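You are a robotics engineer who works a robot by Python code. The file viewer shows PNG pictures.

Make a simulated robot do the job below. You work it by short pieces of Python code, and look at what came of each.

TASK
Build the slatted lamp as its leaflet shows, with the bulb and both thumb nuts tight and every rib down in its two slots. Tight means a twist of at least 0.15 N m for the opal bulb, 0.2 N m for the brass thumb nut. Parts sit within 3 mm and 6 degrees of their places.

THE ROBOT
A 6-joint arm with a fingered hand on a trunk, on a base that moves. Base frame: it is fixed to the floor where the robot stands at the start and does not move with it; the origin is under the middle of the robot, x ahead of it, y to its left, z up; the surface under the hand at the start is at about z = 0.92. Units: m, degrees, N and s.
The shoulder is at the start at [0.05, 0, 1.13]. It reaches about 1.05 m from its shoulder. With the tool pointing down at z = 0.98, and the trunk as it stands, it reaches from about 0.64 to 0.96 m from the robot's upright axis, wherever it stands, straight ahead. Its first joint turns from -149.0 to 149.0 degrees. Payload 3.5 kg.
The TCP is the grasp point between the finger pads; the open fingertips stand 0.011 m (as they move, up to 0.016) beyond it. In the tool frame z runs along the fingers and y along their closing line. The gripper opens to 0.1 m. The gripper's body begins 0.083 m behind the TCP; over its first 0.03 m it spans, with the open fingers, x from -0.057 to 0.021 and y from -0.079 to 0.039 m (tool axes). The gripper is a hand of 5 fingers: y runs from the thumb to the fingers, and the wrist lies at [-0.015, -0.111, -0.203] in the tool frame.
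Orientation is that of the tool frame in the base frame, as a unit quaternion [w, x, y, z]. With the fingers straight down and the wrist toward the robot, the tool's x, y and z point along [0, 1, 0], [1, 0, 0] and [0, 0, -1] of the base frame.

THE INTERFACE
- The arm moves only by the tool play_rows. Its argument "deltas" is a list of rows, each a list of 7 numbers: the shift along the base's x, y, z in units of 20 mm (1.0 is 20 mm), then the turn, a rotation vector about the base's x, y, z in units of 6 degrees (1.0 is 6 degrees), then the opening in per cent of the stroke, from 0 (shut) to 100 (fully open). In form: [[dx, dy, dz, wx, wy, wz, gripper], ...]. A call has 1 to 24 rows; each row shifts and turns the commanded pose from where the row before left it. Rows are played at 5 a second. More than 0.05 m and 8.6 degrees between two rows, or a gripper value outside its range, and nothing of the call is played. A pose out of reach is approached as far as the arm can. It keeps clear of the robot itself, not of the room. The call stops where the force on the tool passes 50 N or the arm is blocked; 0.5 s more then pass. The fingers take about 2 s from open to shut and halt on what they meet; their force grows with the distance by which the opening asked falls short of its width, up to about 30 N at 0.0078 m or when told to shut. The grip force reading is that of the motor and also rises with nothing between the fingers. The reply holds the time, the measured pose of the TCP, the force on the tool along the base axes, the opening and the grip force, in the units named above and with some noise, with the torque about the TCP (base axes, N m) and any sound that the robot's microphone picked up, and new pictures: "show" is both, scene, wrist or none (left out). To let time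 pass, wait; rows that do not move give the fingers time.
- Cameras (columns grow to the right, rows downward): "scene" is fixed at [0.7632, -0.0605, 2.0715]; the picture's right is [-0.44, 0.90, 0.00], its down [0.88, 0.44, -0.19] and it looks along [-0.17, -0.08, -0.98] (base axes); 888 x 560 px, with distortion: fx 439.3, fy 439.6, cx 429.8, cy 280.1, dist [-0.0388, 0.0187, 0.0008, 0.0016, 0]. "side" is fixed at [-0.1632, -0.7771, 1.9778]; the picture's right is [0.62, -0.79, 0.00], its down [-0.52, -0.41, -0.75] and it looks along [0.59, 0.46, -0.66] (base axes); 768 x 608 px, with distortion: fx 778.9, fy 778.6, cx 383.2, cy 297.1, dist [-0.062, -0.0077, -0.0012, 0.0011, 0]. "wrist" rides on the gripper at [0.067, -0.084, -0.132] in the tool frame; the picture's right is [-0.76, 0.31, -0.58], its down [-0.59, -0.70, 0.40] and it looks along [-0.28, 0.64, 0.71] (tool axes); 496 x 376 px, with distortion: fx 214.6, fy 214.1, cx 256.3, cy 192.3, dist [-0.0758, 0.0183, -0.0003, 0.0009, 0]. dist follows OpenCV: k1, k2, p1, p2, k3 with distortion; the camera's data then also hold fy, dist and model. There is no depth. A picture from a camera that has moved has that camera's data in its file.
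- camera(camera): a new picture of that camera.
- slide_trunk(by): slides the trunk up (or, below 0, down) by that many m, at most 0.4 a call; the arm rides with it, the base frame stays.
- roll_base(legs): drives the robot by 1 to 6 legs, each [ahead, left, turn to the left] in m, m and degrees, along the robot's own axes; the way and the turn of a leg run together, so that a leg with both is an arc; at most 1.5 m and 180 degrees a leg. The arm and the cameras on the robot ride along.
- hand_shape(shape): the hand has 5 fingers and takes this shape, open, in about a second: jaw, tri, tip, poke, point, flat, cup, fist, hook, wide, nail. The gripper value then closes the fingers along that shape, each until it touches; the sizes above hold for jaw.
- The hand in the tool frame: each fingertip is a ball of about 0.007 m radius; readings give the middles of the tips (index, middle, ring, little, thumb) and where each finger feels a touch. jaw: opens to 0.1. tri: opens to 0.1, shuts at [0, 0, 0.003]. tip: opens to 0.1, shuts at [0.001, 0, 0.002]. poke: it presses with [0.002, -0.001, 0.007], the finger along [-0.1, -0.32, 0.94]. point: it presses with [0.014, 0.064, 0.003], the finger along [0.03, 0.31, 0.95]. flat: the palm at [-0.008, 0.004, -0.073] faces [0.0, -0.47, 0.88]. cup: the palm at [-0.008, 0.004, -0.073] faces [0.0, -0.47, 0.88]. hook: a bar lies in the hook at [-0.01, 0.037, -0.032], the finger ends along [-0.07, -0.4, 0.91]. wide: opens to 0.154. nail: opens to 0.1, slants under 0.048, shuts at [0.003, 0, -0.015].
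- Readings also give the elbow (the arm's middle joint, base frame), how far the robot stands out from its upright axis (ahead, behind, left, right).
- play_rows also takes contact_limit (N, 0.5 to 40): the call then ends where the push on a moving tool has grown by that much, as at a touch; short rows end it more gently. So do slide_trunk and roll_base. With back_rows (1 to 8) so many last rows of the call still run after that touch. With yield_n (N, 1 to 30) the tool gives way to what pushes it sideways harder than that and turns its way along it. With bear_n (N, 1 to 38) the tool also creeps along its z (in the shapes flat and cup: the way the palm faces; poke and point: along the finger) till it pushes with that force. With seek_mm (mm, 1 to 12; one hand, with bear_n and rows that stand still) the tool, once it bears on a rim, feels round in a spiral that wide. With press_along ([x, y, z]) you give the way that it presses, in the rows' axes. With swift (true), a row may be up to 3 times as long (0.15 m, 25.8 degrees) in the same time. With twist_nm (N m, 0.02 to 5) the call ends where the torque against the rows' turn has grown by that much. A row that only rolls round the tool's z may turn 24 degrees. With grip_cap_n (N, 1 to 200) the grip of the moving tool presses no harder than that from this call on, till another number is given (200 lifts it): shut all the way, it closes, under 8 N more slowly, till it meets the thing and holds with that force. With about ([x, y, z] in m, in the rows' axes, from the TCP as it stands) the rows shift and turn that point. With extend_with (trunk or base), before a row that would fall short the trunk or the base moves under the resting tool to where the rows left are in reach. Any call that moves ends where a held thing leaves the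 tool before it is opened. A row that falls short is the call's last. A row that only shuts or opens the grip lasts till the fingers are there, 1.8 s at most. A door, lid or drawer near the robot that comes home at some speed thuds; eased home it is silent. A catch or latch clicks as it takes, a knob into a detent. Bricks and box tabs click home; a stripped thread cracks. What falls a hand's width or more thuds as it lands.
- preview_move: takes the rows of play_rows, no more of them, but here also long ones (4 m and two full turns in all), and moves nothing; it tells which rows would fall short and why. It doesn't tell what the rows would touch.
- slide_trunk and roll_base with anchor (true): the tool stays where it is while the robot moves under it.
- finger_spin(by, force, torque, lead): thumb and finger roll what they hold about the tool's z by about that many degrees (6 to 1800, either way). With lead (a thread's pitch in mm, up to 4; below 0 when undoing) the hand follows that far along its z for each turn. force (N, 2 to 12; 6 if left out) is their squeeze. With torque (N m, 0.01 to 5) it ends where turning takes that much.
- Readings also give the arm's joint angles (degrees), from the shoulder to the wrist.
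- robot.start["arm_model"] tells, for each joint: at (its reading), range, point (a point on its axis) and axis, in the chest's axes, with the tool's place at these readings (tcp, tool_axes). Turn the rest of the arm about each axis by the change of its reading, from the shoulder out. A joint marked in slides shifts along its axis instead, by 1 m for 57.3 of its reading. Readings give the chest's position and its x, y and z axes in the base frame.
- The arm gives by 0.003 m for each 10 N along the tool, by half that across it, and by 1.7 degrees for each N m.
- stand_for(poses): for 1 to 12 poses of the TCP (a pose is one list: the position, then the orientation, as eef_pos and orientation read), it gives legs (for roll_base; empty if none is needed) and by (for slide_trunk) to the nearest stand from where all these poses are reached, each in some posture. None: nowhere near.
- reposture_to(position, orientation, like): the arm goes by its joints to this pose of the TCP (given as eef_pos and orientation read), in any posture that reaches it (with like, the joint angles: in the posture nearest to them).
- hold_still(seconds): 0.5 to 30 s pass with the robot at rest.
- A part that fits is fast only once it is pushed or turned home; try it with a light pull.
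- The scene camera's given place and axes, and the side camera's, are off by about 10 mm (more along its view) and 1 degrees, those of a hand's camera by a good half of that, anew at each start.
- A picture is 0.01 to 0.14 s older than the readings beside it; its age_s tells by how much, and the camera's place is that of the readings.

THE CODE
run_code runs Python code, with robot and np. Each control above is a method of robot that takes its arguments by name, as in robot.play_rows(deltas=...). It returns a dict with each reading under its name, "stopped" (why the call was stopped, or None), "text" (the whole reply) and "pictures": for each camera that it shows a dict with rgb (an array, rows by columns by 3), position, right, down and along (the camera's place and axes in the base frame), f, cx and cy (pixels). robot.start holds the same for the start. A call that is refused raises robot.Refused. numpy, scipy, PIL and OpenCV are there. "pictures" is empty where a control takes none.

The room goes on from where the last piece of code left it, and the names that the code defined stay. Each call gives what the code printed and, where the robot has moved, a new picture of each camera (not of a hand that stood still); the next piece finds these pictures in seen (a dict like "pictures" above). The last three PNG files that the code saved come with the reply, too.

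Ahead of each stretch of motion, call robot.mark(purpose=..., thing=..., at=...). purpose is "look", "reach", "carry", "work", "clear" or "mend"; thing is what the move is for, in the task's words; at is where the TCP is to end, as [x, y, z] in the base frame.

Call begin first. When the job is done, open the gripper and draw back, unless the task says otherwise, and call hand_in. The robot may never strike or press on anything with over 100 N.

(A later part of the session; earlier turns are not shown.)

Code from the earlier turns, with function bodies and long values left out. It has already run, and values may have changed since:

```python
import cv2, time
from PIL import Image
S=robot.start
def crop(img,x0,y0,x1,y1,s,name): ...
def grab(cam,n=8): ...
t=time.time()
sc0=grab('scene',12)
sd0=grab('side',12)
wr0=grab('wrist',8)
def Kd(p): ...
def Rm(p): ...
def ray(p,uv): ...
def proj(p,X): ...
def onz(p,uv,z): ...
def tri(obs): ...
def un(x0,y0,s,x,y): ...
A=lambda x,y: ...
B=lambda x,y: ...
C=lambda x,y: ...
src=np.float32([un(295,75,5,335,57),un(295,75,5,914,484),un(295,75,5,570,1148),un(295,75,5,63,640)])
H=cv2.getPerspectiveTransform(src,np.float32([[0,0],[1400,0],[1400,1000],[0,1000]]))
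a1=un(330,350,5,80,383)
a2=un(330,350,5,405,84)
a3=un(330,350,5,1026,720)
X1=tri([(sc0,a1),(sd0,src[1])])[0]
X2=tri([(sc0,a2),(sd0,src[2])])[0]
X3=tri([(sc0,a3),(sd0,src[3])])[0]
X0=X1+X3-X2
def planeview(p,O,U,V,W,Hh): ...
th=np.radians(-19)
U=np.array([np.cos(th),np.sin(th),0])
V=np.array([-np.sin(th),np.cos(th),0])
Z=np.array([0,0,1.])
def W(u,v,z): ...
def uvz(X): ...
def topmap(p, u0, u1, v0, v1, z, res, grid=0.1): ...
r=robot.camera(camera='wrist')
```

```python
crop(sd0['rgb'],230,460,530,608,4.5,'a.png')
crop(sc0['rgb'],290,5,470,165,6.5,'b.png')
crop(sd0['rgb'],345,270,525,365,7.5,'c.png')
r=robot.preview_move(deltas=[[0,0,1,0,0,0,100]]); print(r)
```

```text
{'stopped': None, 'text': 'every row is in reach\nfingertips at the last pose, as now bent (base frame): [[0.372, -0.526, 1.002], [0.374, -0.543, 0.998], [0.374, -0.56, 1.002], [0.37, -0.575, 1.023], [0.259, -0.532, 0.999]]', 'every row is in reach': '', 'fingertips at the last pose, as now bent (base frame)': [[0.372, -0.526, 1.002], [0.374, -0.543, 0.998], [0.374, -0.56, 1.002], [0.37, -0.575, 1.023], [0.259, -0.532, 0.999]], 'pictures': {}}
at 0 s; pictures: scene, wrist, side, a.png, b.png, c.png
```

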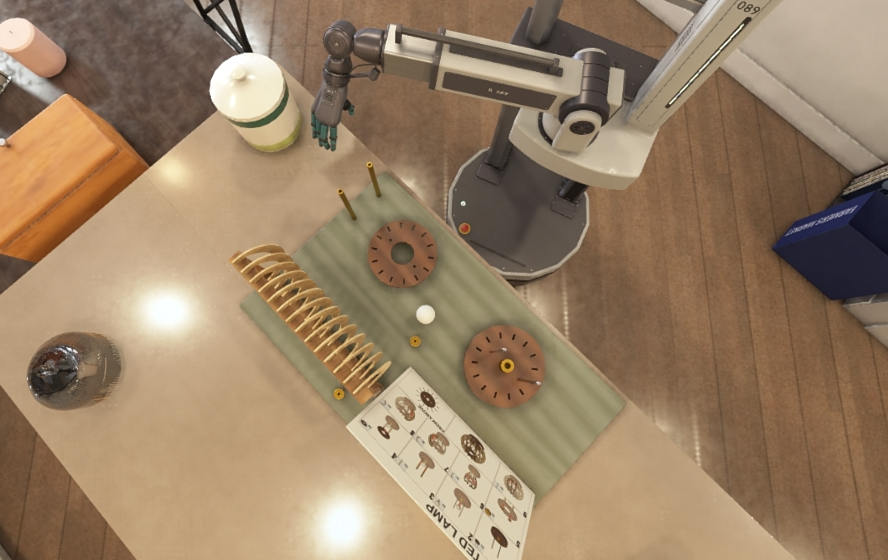

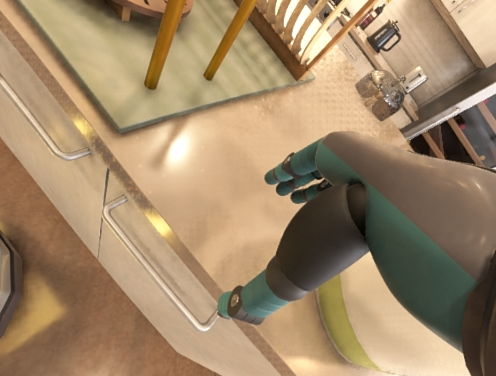

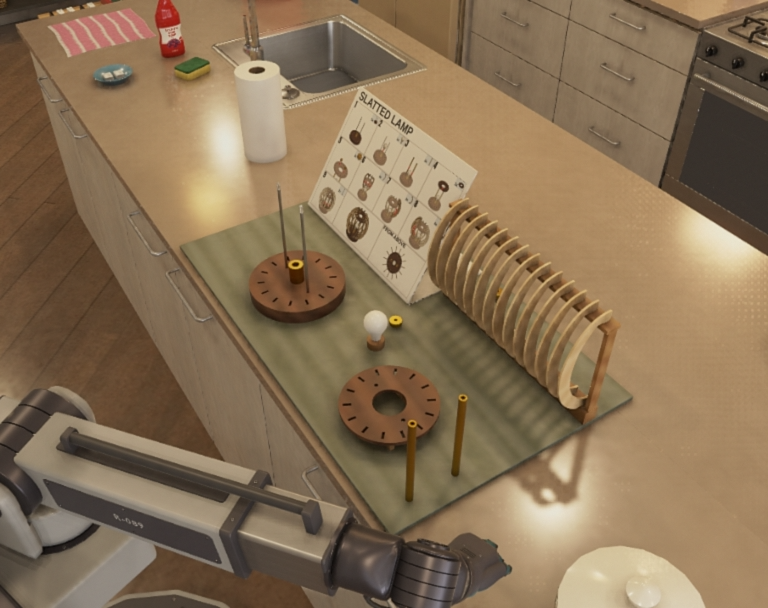

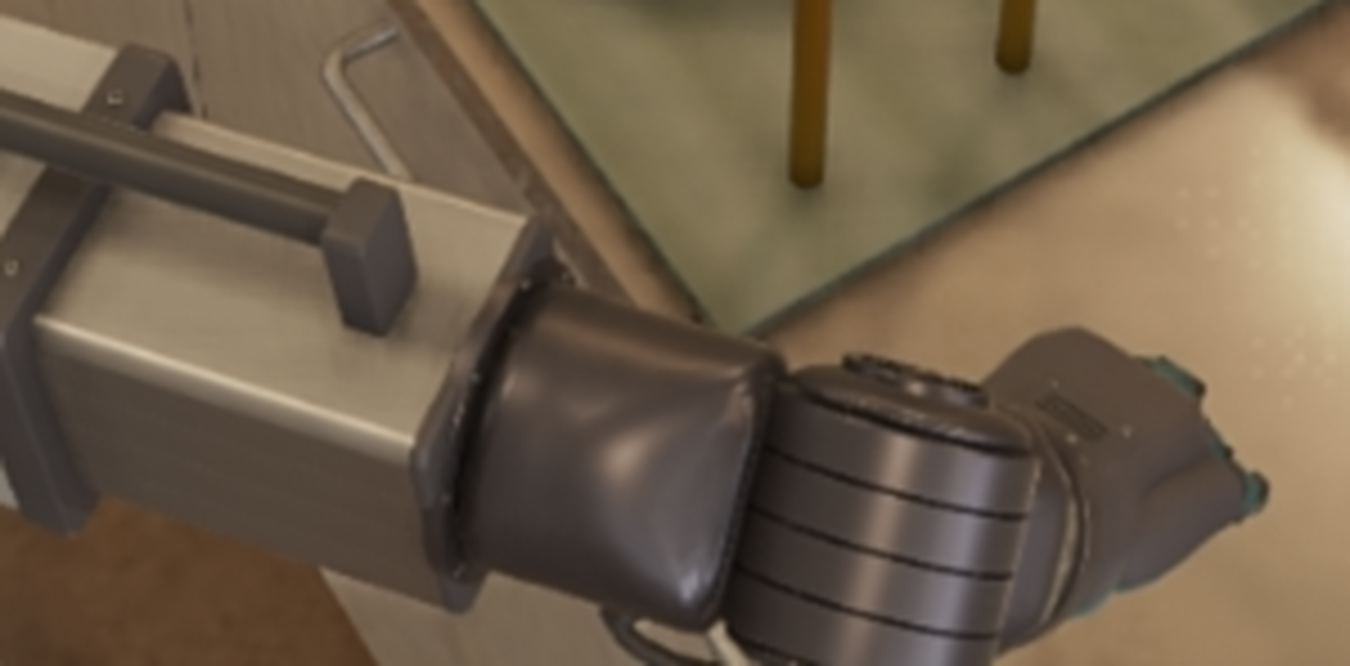

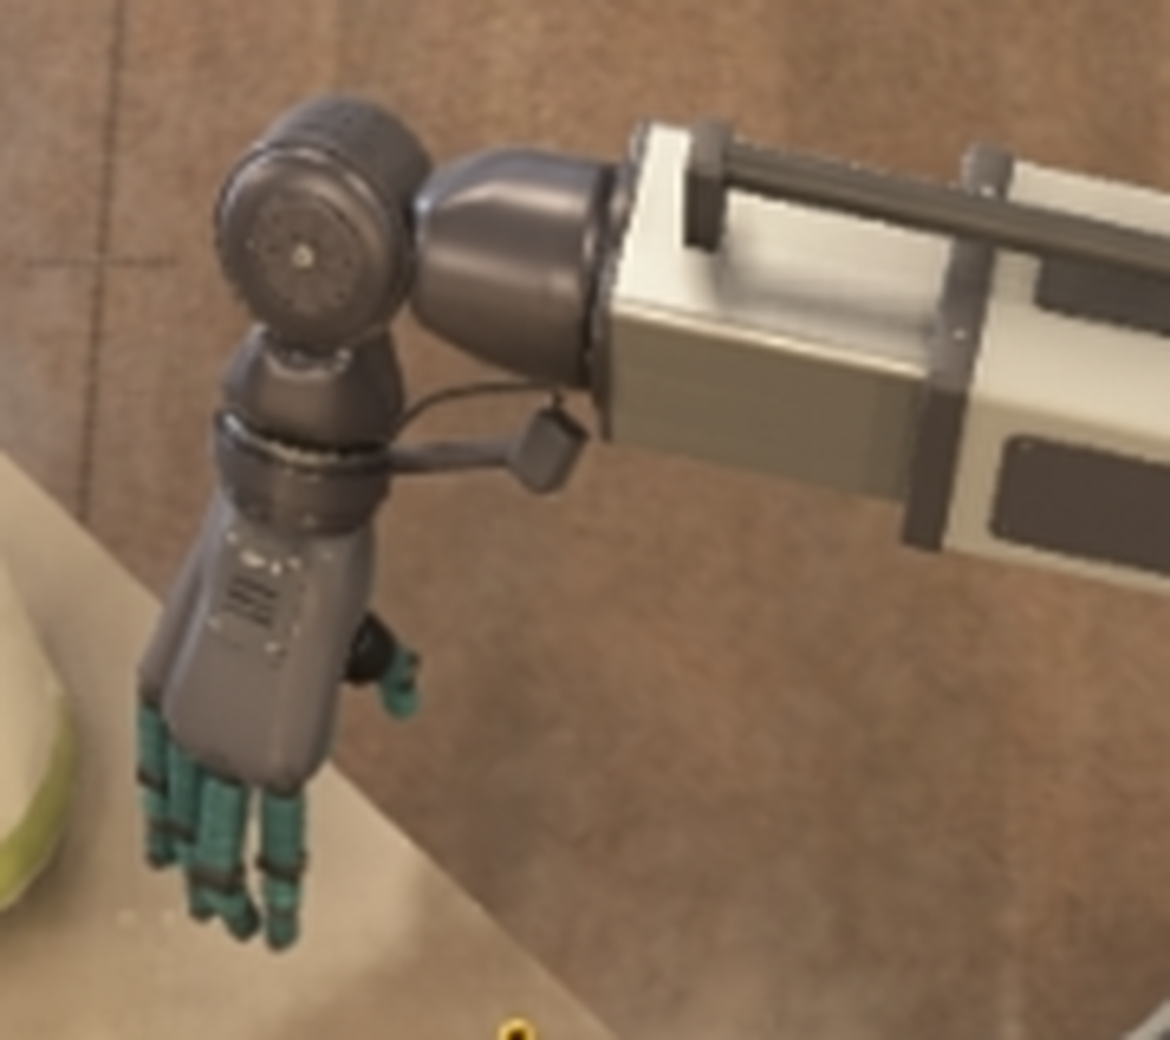

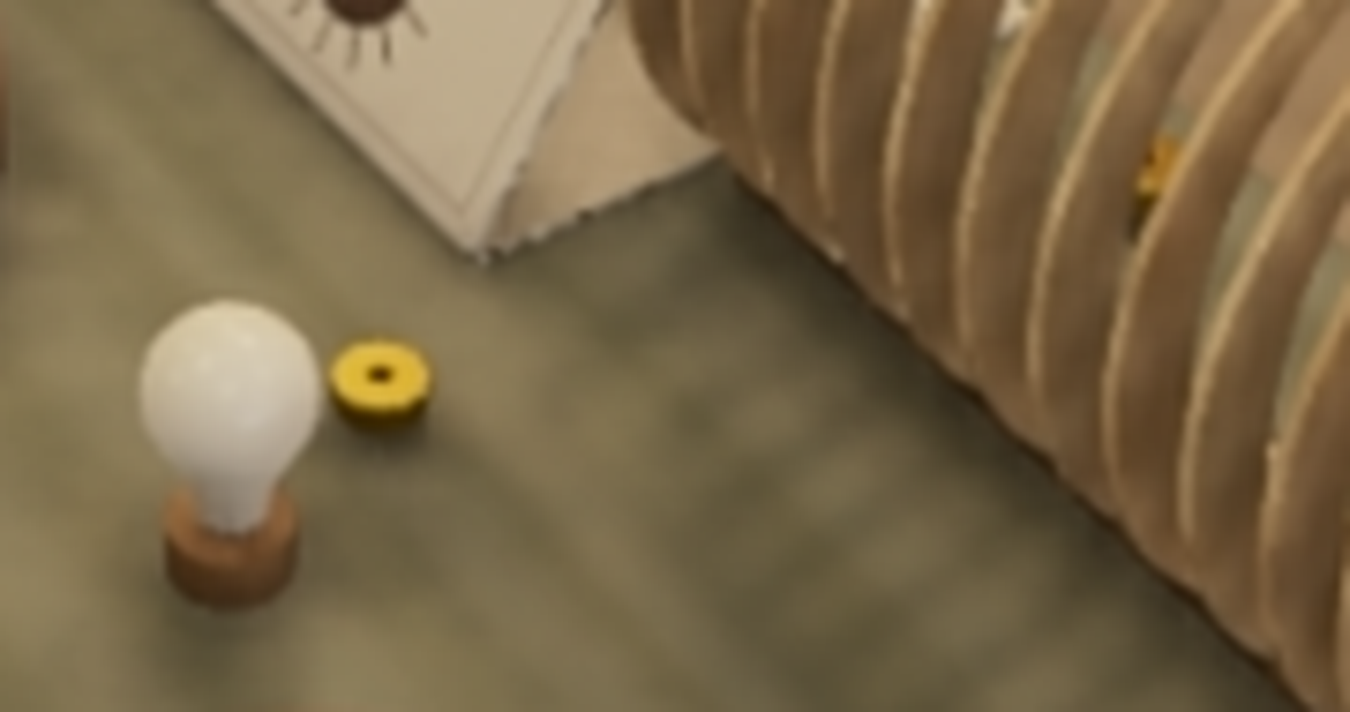

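```python
from scipy.optimize import least_squares
from scipy.spatial.transform import Rotation as Rot
from scipy import ndimage as ndi
def gray(p): return p['rgb'].astype(float)@np.array([.5,.35,.15])
def darkblob(p,uv,r=5,sign=1,ch=None,frac=.35):
    g=gray(p) if ch is None else p['rgb'][...,ch].astype(float)
    uv=np.array(uv,float)
    for it in range(3):
        x,y=int(round(uv[0])),int(round(uv[1])); s=g[y-r:y+r+1,x-r:x+r+1]*sign
        bg=np.median(s); d=bg-s
        yy,xx=np.mgrid[-r:r+1,-r:r+1]
        m=d*np.exp(-(xx**2+yy**2)/(2*(r*.6)**2)); k=np.unravel_index(m.argmax(),m.shape)
        w=np.clip(d-frac*d[k],0,None); lab,_=ndi.label(w>0,np.ones((3,3))); w=w*(lab==lab[k])
        uv=np.array([x+(w*xx).sum()/w.sum(),y+(w*yy).sum()/w.sum()])
    return uv
def show(p,x0,y0,x1,y1,s,name,pts=(),lines=(),labels=False,gam=1):
    x0,y0,x1,y1=[int(a) for a in (x0,y0,x1,y1)]
    x0=max(x0,0);y0=max(y0,0);x1=min(x1,p['rgb'].shape[1]);y1=min(y1,p['rgb'].shape[0])
    im=cv2.resize(p['rgb'][y0:y1,x0:x1],None,fx=s,fy=s,interpolation=cv2.INTER_CUBIC)
    if gam!=1: im=(255*(im/255.)**gam).astype(np.uint8)
    T=lambda q:(int(round(((q[0]-x0+.5)*s-.5)*16)),int(round(((q[1]-y0+.5)*s-.5)*16)))
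    for i,q in enumerate(pts):
        if abs(q[0])>3000 or abs(q[1])>3000: continue
        cv2.circle(im,T(q),24,(0,255,255),-1,cv2.LINE_AA,4)
        if labels: cv2.putText(im,str(i),(T(q)[0]//16+5,T(q)[1]//16-5),0,.45,(255,255,255),1)
    for l in lines:
        for a,b in zip(l[:-1],l[1:]):
            if max(np.abs(a).max(),np.abs(b).max())<3000: cv2.line(im,T(a),T(b),(255,0,255),1,cv2.LINE_AA,4)
    if name: Image.fromarray(im).save(name)
    return im
def hcat(ims,name):
    h=max(i.shape[0] for i in ims); Image.fromarray(np.hstack([np.pad(i,((0,h-i.shape[0]),(0,4),(0,0))) for i in ims])).save(name)
def circ(c,r,n=14,ph=0,): return np.array([c+r*(np.cos(a)*U+np.sin(a)*V) for a in ph+np.arange(n)*2*np.pi/n])
ringc=onz(sc0,A(821,465),0.961); ringc2=onz(sd0,C(558,814),0.961)
basec=onz(sc0,un(330,350,5,875,82),0.954); basec2=onz(sd0,C(235,389),0.954)
print(uvz(ringc),uvz(basec))
rs=[darkblob(sc0,q,4) for q in proj(sc0,circ(ringc,0.074,14,np.radians(-3)))]
rd=[darkblob(sd0,q,6) for q in proj(sd0,circ(ringc2,0.074,14,np.radians(-3)))]
bs=[darkblob(sc0,q,4) for q in proj(sc0,circ(basec,0.076,14,np.radians(0)))]
bd=[darkblob(sd0,q,5) for q in proj(sd0,circ(basec2,0.076,14,np.radians(0)))]
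hcat([show(sc0,360,210,445,295,7,None,rs,labels=True),show(sd0,330,355,450,465,6,None,rd,labels=True)],'a.png')
hcat([show(sc0,455,315,550,415,7,None,bs,labels=True),show(sd0,240,230,355,330,6,None,bd,labels=True)],'b.png')
show(wr0,30,0,330,150,4.5,'c.png')
```

```text
[ 0.5944 -0.0602  0.961 ] [0.6132 0.3276 0.954 ]
at 0 s; pictures: a.png, b.png, c.png
```

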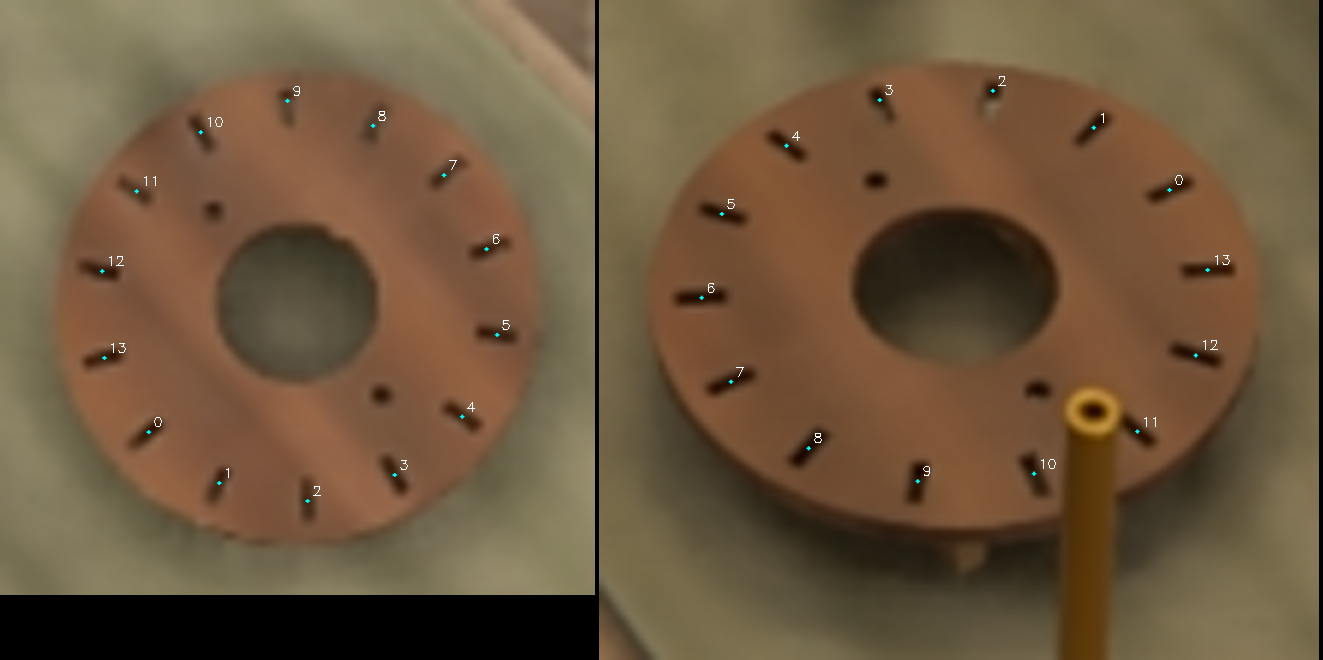

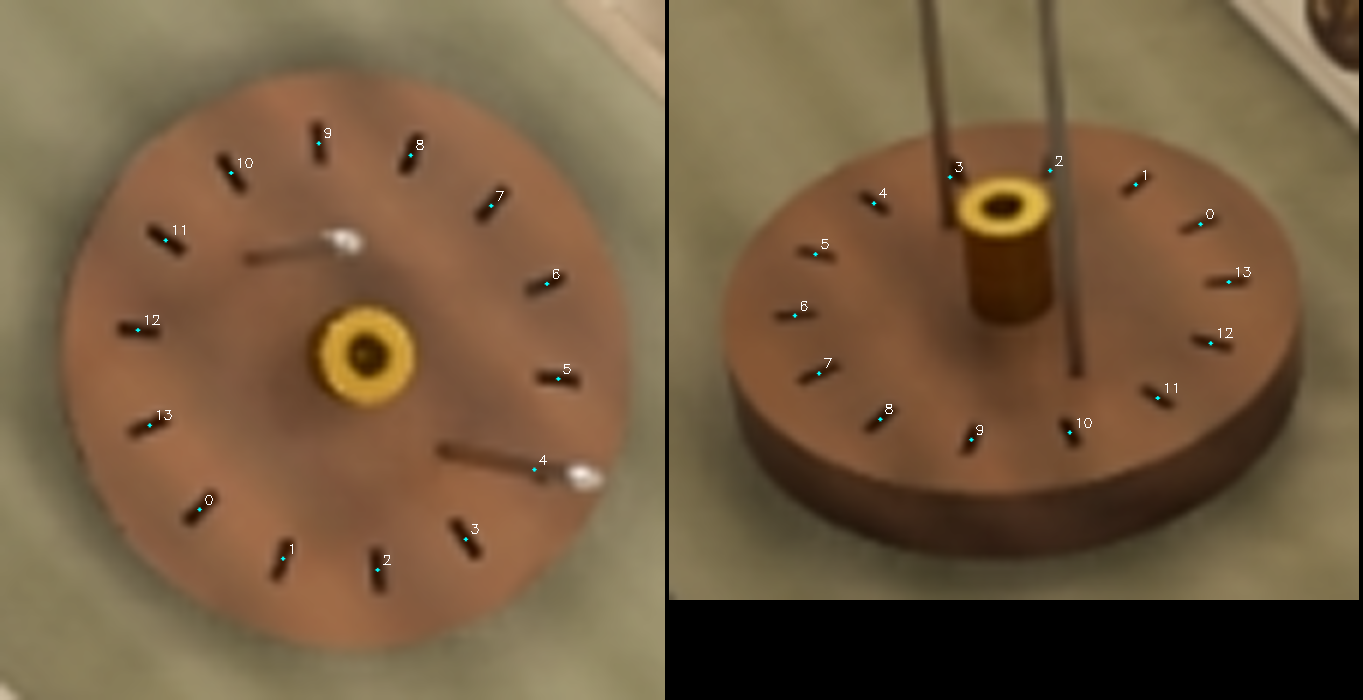

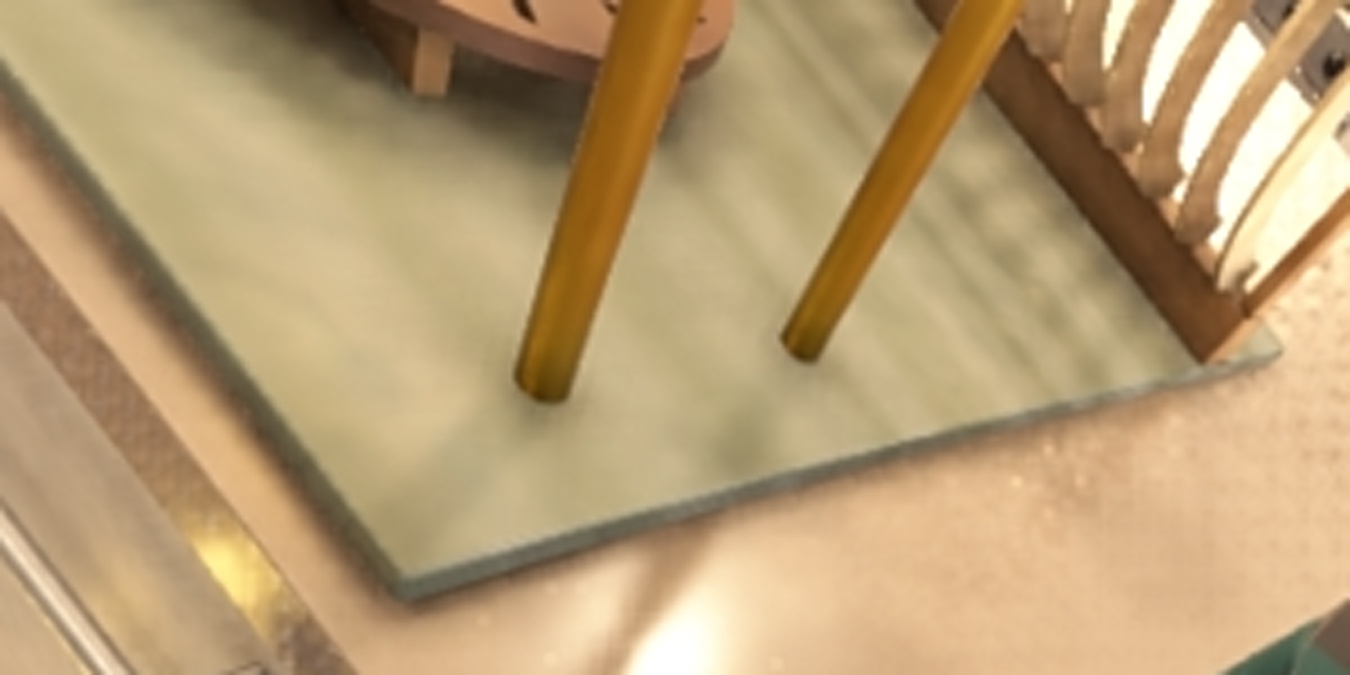

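```python
def tiles(items,name,r=12,s=12,cols=4,gam=1):
    ims=[]
    for it in items:
        p,uv=it[0],it[1]; x,y=int(round(uv[0])),int(round(uv[1]))
        pad=np.pad(p['rgb'],((r+40,r+40),(r+40,r+40),(0,0)))
        t=pad[y+40:y+2*r+41,x+40:x+2*r+41]
        if t.shape[:2]!=(2*r+1,2*r+1): t=np.zeros((2*r+1,2*r+1,3),np.uint8)
        im=cv2.resize(t,None,fx=s,fy=s,interpolation=cv2.INTER_CUBIC)
        if gam!=1: im=(255*(im/255.)**gam).astype(np.uint8)
        c=((np.array(uv)-[x-r,y-r]+.5)*s-.5); cx,cy=int(round(c[0])),int(round(c[1]))
        for dx,dy in((1,0),(-1,0),(0,1),(0,-1)): cv2.line(im,(cx+dx*5,cy+dy*5),(cx+dx*16,cy+dy*16),(0,255,255),1)
        cv2.putText(im,'%s %.1f,%.1f'%(it[2] if len(it)>2 else '',uv[0],uv[1]),(3,14),0,.45,(255,255,255),1)
        ims.append(np.pad(im,((0,3),(0,3),(0,0))))
    while len(ims)%cols: ims.append(ims[0]*0)
    Image.fromarray(np.vstack([np.hstack(ims[i:i+cols]) for i in range(0,len(ims),cols)])).save(name)
Bs=lambda x,y:un(455,315,7,x,y); Bd=lambda x,y:un(240,230,6,x-669,y); Wc=lambda x,y:un(30,0,4.5,x,y)
it=[(sc0,A(750,95),'m00'),(sc0,A(90,695),'m10'),(sc0,(627,401.5),'m01'),(sd0,(394,534),'m00'),(sd0,B(1001,977),'m10'),(sd0,(181,244),'m01'),(sd0,(306,201),'x'),(wr0,Wc(405,582),'m00'),(wr0,Wc(1280,347),'m10'),
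(sc0,A(714,204),'t1b'),(sc0,A(604,308),'t2b'),(sd0,C(628,1152),'t1b'),(sd0,C(789,1062),'t2b'),(wr0,Wc(543,381),'t1b'),(wr0,Wc(803,344),'t2b'),(sc0,Bs(347,242),'rodR')]
tiles(it,'a.png')
it=[(sc0,Bs(584,477),'rodL'),(sd0,C(170,50),'rodL'),(sd0,C(249,127),'rodR'),(sc0,Bs(249,259),'rodRb'),(sc0,Bs(443,451),'rodLb'),(sd0,Bd(1076,374),'rodRb'),(sd0,Bd(948,227),'rodLb'),(sd0,Bd(1002,206),'sock')]
Rt=lambda q:Rot.from_quat([q[1],q[2],q[3],q[0]]).as_matrix()
R0=Rt(S['orientation']); tips=np.array(S['eef_pos'])+np.array(S['fingertips'])@R0.T
it+=[(sc0,q,'tip%d'%i) for i,q in enumerate(proj(sc0,tips))]
it+=[(wr0,proj(wr0,tips)[i],'tip%d'%i) for i in (0,1,4)]
tiles(it,'b.png')
```

```text
at 0 s; pictures: a.png, b.png
```

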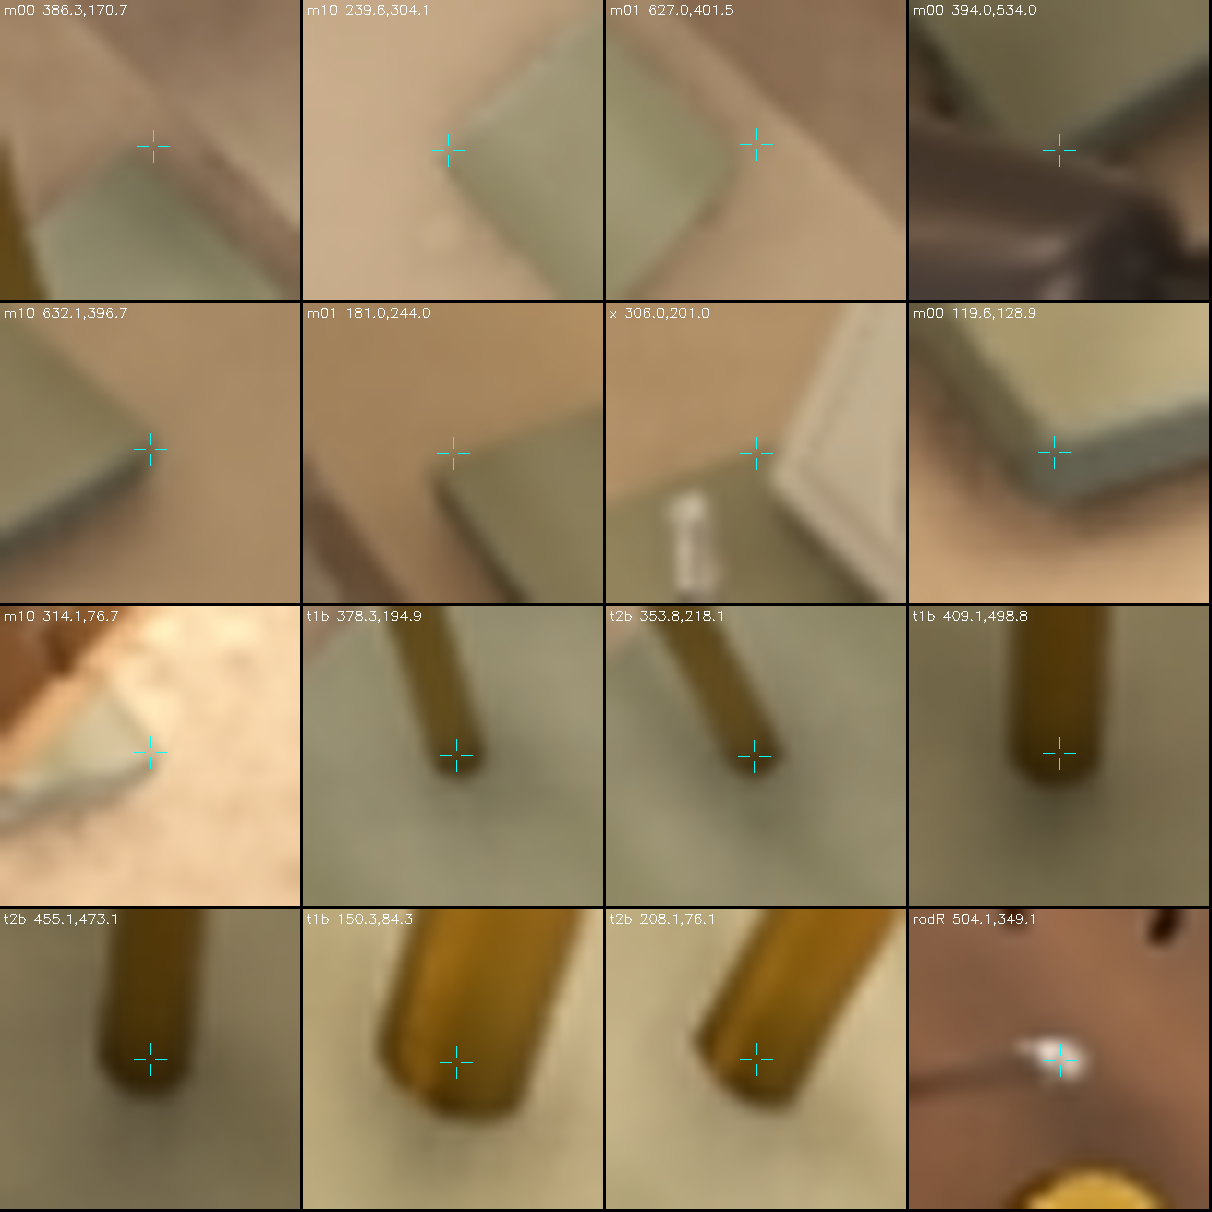

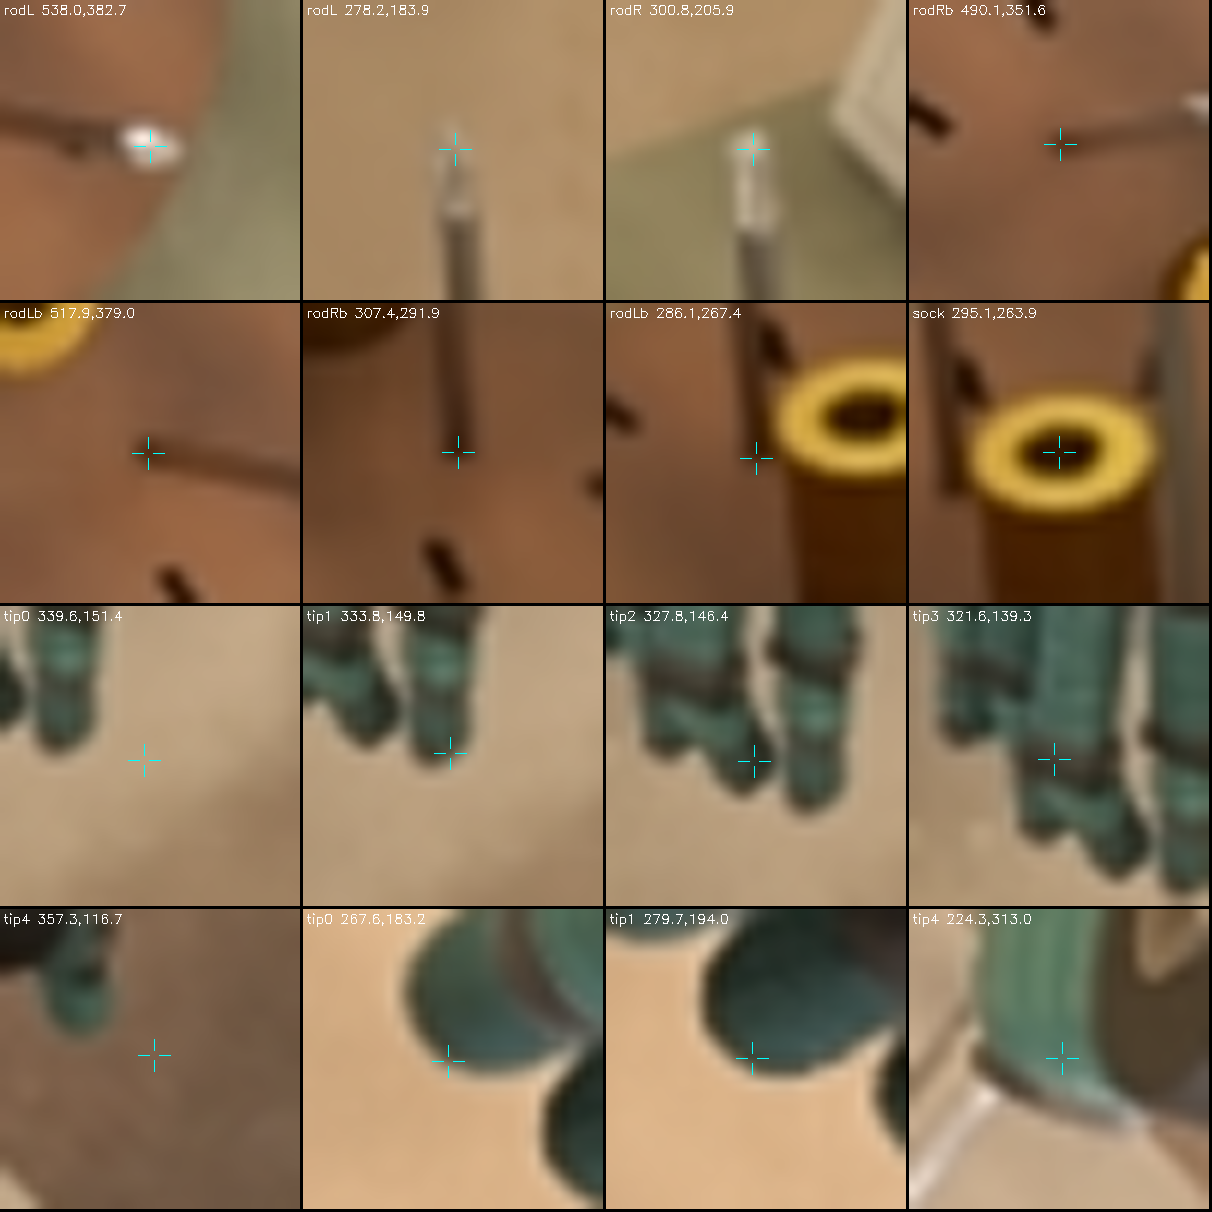

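```python
for i in range(4):
    p=robot.camera(camera='wrist')['pictures']['wrist']; print(p['position'],p['right'],p['along'])
def corr(p,d):
    q=dict(p); R=Rm(p); q['position']=np.array(p['position'])+R.T@d[:3]
    R2=Rot.from_rotvec(d[3:6]).as_matrix()@R; q['right'],q['down'],q['along']=R2; return q
def fproj(p,X):
    Xc=(np.atleast_2d(X)-p['position'])@np.array([p['right'],p['down'],p['along']]).T
    x=Xc[:,0]/Xc[:,2];y=Xc[:,1]/Xc[:,2];r2=x*x+y*y;k1,k2,p1,p2,k3=p['dist'];f=1+k1*r2+k2*r2*r2
    return np.stack([p['f']*(x*f+2*p1*x*y+p2*(r2+2*x*x))+p['cx'],p['fy']*(y*f+p1*(r2+2*y*y)+2*p2*x*y)+p['cy']],1)
PAR={};PRI={};OBS=[];VIEW={}
def par(n,v,sig=None):
    PAR[n]=np.atleast_1d(np.array(v,float))
    if sig is not None: PRI[n]=(PAR[n].copy(),np.ones(len(PAR[n]))*sig)
par('scene',np.zeros(6),np.array([.007,.007,.012,.012,.012,.012]));par('side',np.zeros(6),np.array([.007,.007,.012,.012,.012,.012]));par('wrist',np.zeros(6),np.array([.004,.004,.007,.007,.007,.007]))
VIEW['sc']=(sc0,'scene',None);VIEW['sd']=(sd0,'side',None)
def addview(n,p,sig=(.0004,.0008)):
    par('d_'+n,np.zeros(6),np.array([sig[0]]*3+[sig[1]]*3)); VIEW[n]=(p,'wrist','d_'+n)
addview('w0',wr0)
def cam(n,Q=None):
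    Q=Q or PAR; p,k,e=VIEW[n]; return corr(p,Q[k]+(Q[e] if e else 0))
def ob(v,name,fn,uv,s=.4): OBS.append((v,name,fn,np.array(uv,float),s))
def solve(fixed=(),verbose=True,thr=1.0):
    names=[n for n in PAR if n not in fixed]; idx=np.cumsum([0]+[len(PAR[n]) for n in names])
    def unp(x): Q=dict(PAR); Q.update({n:x[idx[i]:idx[i+1]] for i,n in enumerate(names)}); return Q
    def res(x,raw=False):
        Q=unp(x); cs={n:cam(n,Q) for n in VIEW}; r=[]; out=[]
        for v in VIEW:
            o=[a for a in OBS if a[0]==v]
            if not o: continue
            e=fproj(cs[v],np.array([a[2](Q) for a in o]))-np.array([a[3] for a in o])
            r.append((e/np.array([a[4] for a in o])[:,None]).ravel()); out+=[(v,a[1],ee) for a,ee in zip(o,e)]
        if raw: return out
        for n in names:
            if n in PRI: r.append((Q[n]-PRI[n][0])/PRI[n][1])
        return np.concatenate(r)
    s=least_squares(res,np.concatenate([PAR[n] for n in names]),loss='soft_l1',f_scale=2,x_scale=1e-3)
    PAR.update(unp(s.x)); cov=np.linalg.pinv(s.jac.T@s.jac); sd=np.sqrt(np.diag(cov))
    global SD; SD={n:sd[idx[i]:idx[i+1]] for i,n in enumerate(names)}
    o=res(s.x,True)
    for v in VIEW:
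        e=[a[2] for a in o if a[0]==v]
        if e: print(v,len(e),'rms %.2f'%np.sqrt(np.mean(np.square(e))),[(a[1],np.round(a[2],1).tolist()) for a in o if a[0]==v and np.abs(a[2]).max()>thr])
    if verbose:
        for n in names:
            if not n.startswith('d_'): print(n,PAR[n],'+-',SD[n])
def pol(c,r,a,z): return np.array([c[0]+r*np.cos(a+th),c[1]+r*np.sin(a+th),z])
par('base',[.686,.11,.954]);par('bslot',[.076,0]);par('rod',[.047,1.156]);par('sock',.995)
par('ring',[.542,-.25,.961]);par('rslot',[.074,-.05]);par('zm',.925,.004);par('t1',[.416,-.382]);par('t2',[.5,-.41]);par('tl',.19)
fb=lambda k:(lambda Q:pol(Q['base'],Q['bslot'][0],Q['bslot'][1]+k*2*np.pi/14,Q['base'][2]))
fr=lambda k:(lambda Q:pol(Q['ring'],Q['rslot'][0],Q['rslot'][1]+k*2*np.pi/14,Q['ring'][2]))
frod=lambda s,top:(lambda Q:pol(Q['base'],Q['rod'][0],Q['bslot'][1]+s*np.pi/2,Q['rod'][1] if top else Q['base'][2]))
fh=lambda s:(lambda Q:pol(Q['ring'],Q['rod'][0],Q['rslot'][1]+s*np.pi/2,Q['ring'][2]))
fsock=lambda Q:np.array([Q['base'][0],Q['base'][1],Q['sock'][0]])
ft=lambda n,top:(lambda Q:np.array([Q[n][0],Q[n][1],Q['zm'][0]+top*Q['tl'][0]]))
fm=lambda n:(lambda Q:np.array([Q[n][0],Q[n][1],Q['zm'][0]]))
fp=lambda n:(lambda Q:Q[n])
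for k in range(14):
    if k!=4: ob('sc','b%d'%k,fb(k),bs[k],.2)
    if k not in(2,3): ob('sd','b%d'%k,fb(k),bd[k],.2)
    if k not in(8,9,10): ob('sc','r%d'%k,fr(k),rs[k],.25)
    if k not in(2,3,11): ob('sd','r%d'%k,fr(k),rd[k],.25)
ob('sc','h-',fh(-1),darkblob(sc0,A(767,405),4),.25);ob('sc','h+',fh(1),darkblob(sc0,A(875,523),4),.25)
ob('sd','h-',fh(-1),darkblob(sd0,C(606,875),4),.25);ob('sd','h+',fh(1),darkblob(sd0,C(511,752),4),.25)
ob('sc','rodL',frod(1,1),(539.3,383),.6);ob('sc','rodR',frod(-1,1),(505,349.1),.6);ob('sd','rodL',frod(1,1),(277.9,182.8),.6);ob('sd','rodR',frod(-1,1),(300.4,205),.5)
ob('sc','rodLb',frod(1,0),(517.9,378.9),.5);ob('sc','rodRb',frod(-1,0),(490.1,351.6),.5);ob('sd','rodRb',frod(-1,0),(307.4,291.9));ob('sd','rodLb',frod(1,0),(286.1,267.2))
ob('sc','sock',fsock,Bs(368,355),.25);ob('sd','sock',fsock,(295.3,264.0),.25)
for n,a,b,c,d,e in [('t1',A(672,66),C(638,888),(378.3,194.9),(408.8,498.6),(150.3,84.0)),('t2',A(542,186),C(815,797),(353.8,217.8),(454.7,473.3),(207.9,75.8))]:
    ob('sc',n+'top',ft(n,1),darkblob(sc0,a,2),.3);ob('sd',n+'top',ft(n,1),darkblob(sd0,b,2),.3);ob('sc',n+'b',ft(n,0),c);ob('sd',n+'b',ft(n,0),d);ob('w0',n+'b',ft(n,0),e,.6)
for n,o in [('m00',[('sc',(385.0,169.9)),('sd',(393.2,534.2)),('w0',(119.9,128.4))]),('m10',[('sc',(239.3,304.2)),('sd',(632.8,396.5)),('w0',(314.5,76.5))]),('m01',[('sc',(625.9,403.0)),('sd',(179.7,245.0))])]:
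    par(n,onz(sc0,o[0][1],.925)[:2]); [ob(v,n,fm(n),q,.5) for v,q in o]
for n,o in [('lf1',[('sc',a1),('sd',src[1])]),('lf2',[('sc',a2),('sd',src[2])]),('lf3',[('sc',a3),('sd',src[3])]),('nut1',[('sc',darkblob(sc0,A(878,860),3)),('sd',darkblob(sd0,C(580,525),3))]),('bulb',[('sc',A(925,740)),('sd',un(345,270,7.5,230,390))]),
            ('rib0',[('sc',A(57,508)),('sd',B(908,588))]),('rib13',[('sc',A(603,1095)),('sd',B(262,84))]),('rail',[('sc',A(37,497)),('sd',B(947,652))])]:
    par(n,tri([(VIEW[v][0],q) for v,q in o])[0]); [ob(v,n,fp(n),q,.6) for v,q in o]
for i,q in enumerate([(332.7,148.2),(327,146.6),(320.6,143.7),(314.1,135.8),(351.1,112.6)]): ob('sc','tip%d'%i,(lambda X:lambda Q:X)(tips[i]),q,.8)
ob('w0','tip0',(lambda X:lambda Q:X)(tips[0]),(271.4,177.2),1.2);ob('w0','tip1',(lambda X:lambda Q:X)(tips[1]),(282.4,188.7),1.2)
solve()
for n in ['base','ring','nut1','bulb','rib0','rib13','rail','lf1','lf2','lf3']: print(n,uvz(PAR[n]))
print('nut2',uvz(onz(cam('sc'),darkblob(sc0,A(535,1098),3),PAR['nut1'][2])))
```

```text
[ 0.2323 -0.4662  1.1154] [ 0.3052 -0.7584  0.5758] [ 0.6425 -0.2824 -0.7124]
[ 0.2323 -0.4662  1.1154] [ 0.3052 -0.7584  0.5758] [ 0.6425 -0.2824 -0.7124]
[ 0.2323 -0.4662  1.1154] [ 0.3052 -0.7584  0.5758] [ 0.6425 -0.2824 -0.7124]
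[ 0.2323 -0.4662  1.1154] [ 0.3052 -0.7584  0.5758] [ 0.6425 -0.2824 -0.7124]
sc 51 rms 0.24 [('m00', [-1.2, 0.5])]
sd 45 rms 0.25 [('m00', [-1.5, 0.9])]
w0 6 rms 0.41 []
scene [ 0.0077  0.0003  0.0214  0.0026 -0.0026 -0.0058] +- [0.0041 0.004  0.0084 0.0025 0.0023 0.0048]
side [-0.0003  0.0017 -0.0102 -0.0044  0.0002  0.0011] +- [0.0033 0.0037 0.0081 0.0021 0.0037 0.0034]
wrist [-0.0043  0.0043 -0.0025  0.0052 -0.0037  0.0012] +- [0.0014 0.0013 0.0024 0.0052 0.0048 0.0059]
base [0.6831 0.1124 0.9619] +- [0.004  0.0051 0.0018]
bslot [ 0.0737 -0.0027] +- [0.0006 0.005 ]
rod [0.0463 1.1709] +- [0.0004 0.0022]
sock [1.0018] +- [0.0019]
ring [ 0.54   -0.2378  0.96  ] +- [0.0022 0.0025 0.0016]
rslot [ 0.0732 -0.0512] +- [0.0006 0.0051]
zm [0.9315] +- [0.0016]
t1 [ 0.4189 -0.3725] +- [0.0013 0.0015]
t2 [ 0.5043 -0.4021] +- [0.0016 0.0015]
tl [0.1866] +- [0.0016]
m00 [ 0.3496 -0.3913] +- [0.0013 0.0015]
m10 [ 0.8403 -0.5608] +- [0.0038 0.0026]
m01 [0.6338 0.4271] +- [0.0052 0.0074]
lf1 [ 0.9314 -0.1438  1.1963] +- [0.0048 0.0042 0.0028]
lf2 [ 0.7877 -0.0942  0.9339] +- [0.0041 0.0042 0.0028]
lf3 [0.9237 0.3048 0.9408] +- [0.006  0.0071 0.0033]
nut1 [ 0.7246 -0.1104  0.9469] +- [0.0037 0.0038 0.0027]
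bulb [ 0.658  -0.1138  0.9921] +- [0.0033 0.0037 0.0025]
rib0 [ 0.7542 -0.5089  1.1728] +- [0.0032 0.0024 0.0024]
rib13 [ 0.8743 -0.1615  1.173 ] +- [0.0044 0.0039 0.0027]
rail [ 0.7532 -0.5286  1.1548] +- [0.0032 0.0024 0.0024]
base [0.6093 0.3287 0.9619]
ring [ 0.588 -0.049  0.96 ]
nut1 [0.7211 0.1315 0.9469]
bulb [0.6592 0.1067 0.9921]
rib0 [ 0.8788 -0.2356  1.1728]
rib13 [0.8793 0.1319 1.173 ]
rail [ 0.8843 -0.2546  1.1548]
lf1 [0.9275 0.1672 1.1963]
lf2 [0.7755 0.1674 0.9339]
lf3 [0.7741 0.5889 0.9408]
nut2 [0.9444 0.0908 0.9469]
at 0 s; pictures: none, as the robot has not moved
```

```python
Image.fromarray(topmap(cam('sd'),-0.2,3.0,-0.9,2.9,0.924,0.0033,0.2)).save('a.png')
show(sd0,0,0,768,240,1.9,'b.png',gam=.7)
for n,q,z in [('isl corner',(17,23),.924),('far edge',(660,188),.924),('far edge',(400,28),.924),('counter',(735,19),.924),('counter',(640,3),.924),('cab floor',(462,66),0),('floor',(0,10),0),('floor',(430,50),0)]: print(n,uvz(onz(cam('sd'),q,z)))
for n,q,z in [('isl far',(60,455),.924),('isl end',(80,222),.924),('edge',(700,468),.924),('wall',(720,70),0),('wall',(850,175),0),('bag',(773,247),0),('bag',(830,300),0)]: print(n,uvz(onz(cam('sc'),q,z)))
```

```text
isl corner [0.4555 2.193  0.924 ]
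far edge [1.5528 0.1956 0.924 ]
far edge [1.5662 1.3776 0.924 ]
counter [2.6491 0.8166 0.924 ]
counter [2.4623 1.1047 0.924 ]
cab floor [2.8404 2.5994 0.    ]
floor [0.7241 5.1234 0.    ]
floor [ 2.8136  2.8871 -0.    ]
isl far [ 1.5426 -0.2913  0.924 ]
isl end [ 1.1447 -0.7436  0.924 ]
edge [0.4467 0.844  0.924 ]
wall [-1.4326  0.2113  0.    ]
wall [-1.4282  1.0457  0.    ]
bag [-0.8433  0.9949  0.    ]
bag [-0.8266  1.3479  0.    ]
at 0 s; pictures: a.png, b.png
```

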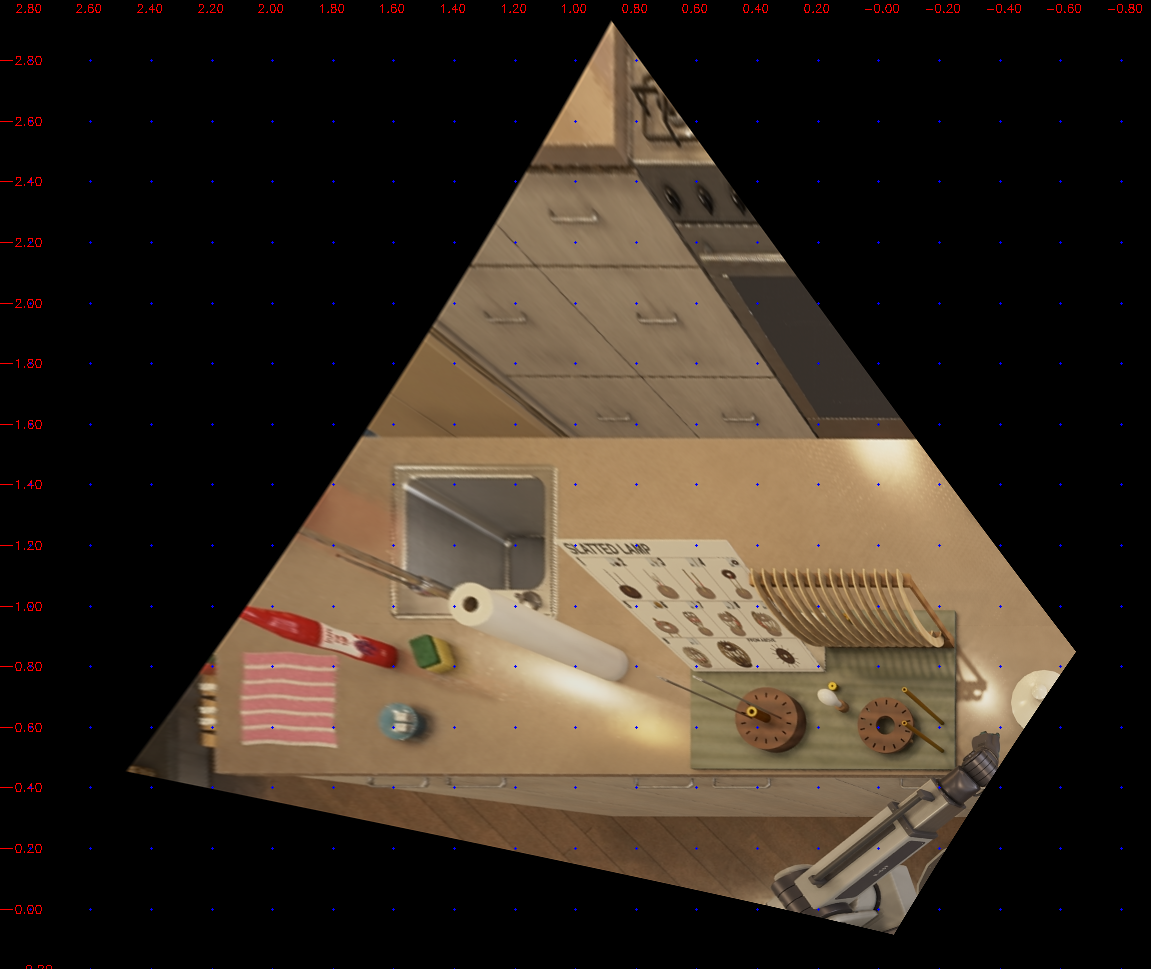

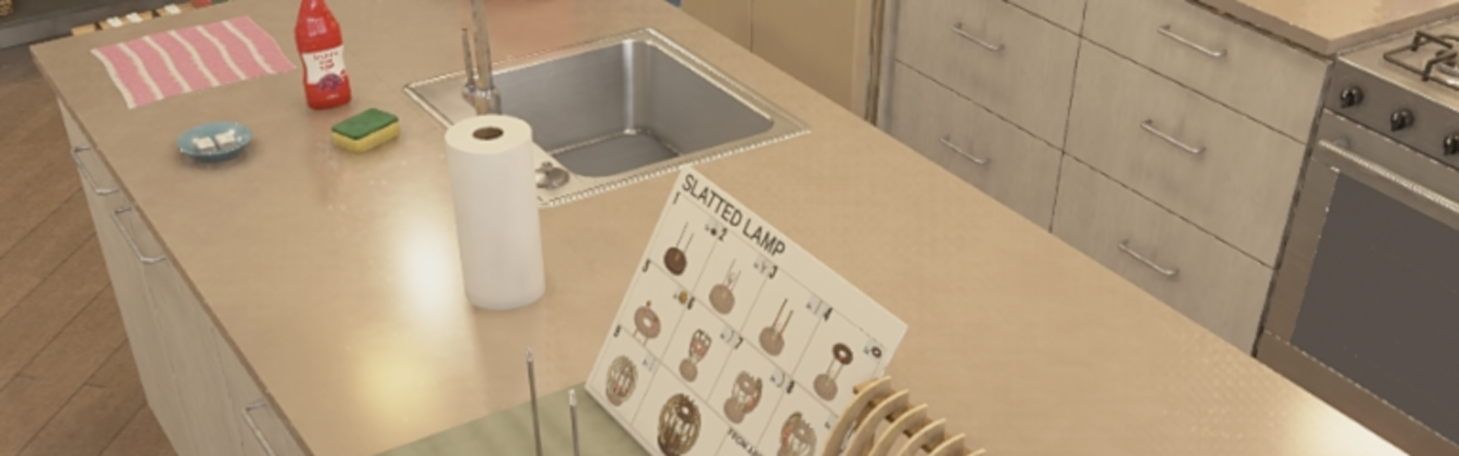

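```python
robot.mark(purpose='reach',thing='opal bulb',at=[0.658,-0.114,0.995])
r=robot.hand_shape(shape='tip'); print(r['text'])
sc1=grab('scene',4); sd1=grab('side',4); wr1=grab('wrist',2)
hcat([show(sc1,295,70,375,160,7,None,gam=.8),show(sd1,420,510,530,608,6,None,gam=.7)],'a.png')
show(wr1,200,100,496,376,3.5,'b.png',gam=.7)
```

```text
time: 0.9
eef_pos: [0.3154, -0.5329, 0.982]
orientation: [0.0, 0.707, 0.707, 0.001]
contact_force: [-0.2, -0.4, -0.4]
ft_torque: [0.01, 0.01, -0.01]
width: 0.0997
grip_force: 0.0
shape: tip
fingertips: [[0.0016, 0.0546, 0.0], [-0.0091, -0.0098, -0.0299], [-0.0239, -0.0149, -0.0349], [-0.0352, -0.0137, -0.041], [-0.0004, -0.0582, 0.0033]]
joint angles: [74.1, 95.4, 0.0, 5.2, 35.6, -84.9, -74.0]
elbow: [0.1771, -0.4512, 1.1753]
trunk travel left (down, up): [-0.625, 0.085]
robot x, y, heading: [0.0001, 0.0017, -0.5]
stands out: [0.38, 0.31, 0.31, 0.595]
chest position: [-0.0014, -0.0006, 1.1294]
chest axes: [[1.0, 0.0, 0.0015], [0.0, 1.0, 0.0006], [-0.0015, -0.0006, 1.0]]
at 1 s; pictures: scene, wrist, side, a.png, b.png
```

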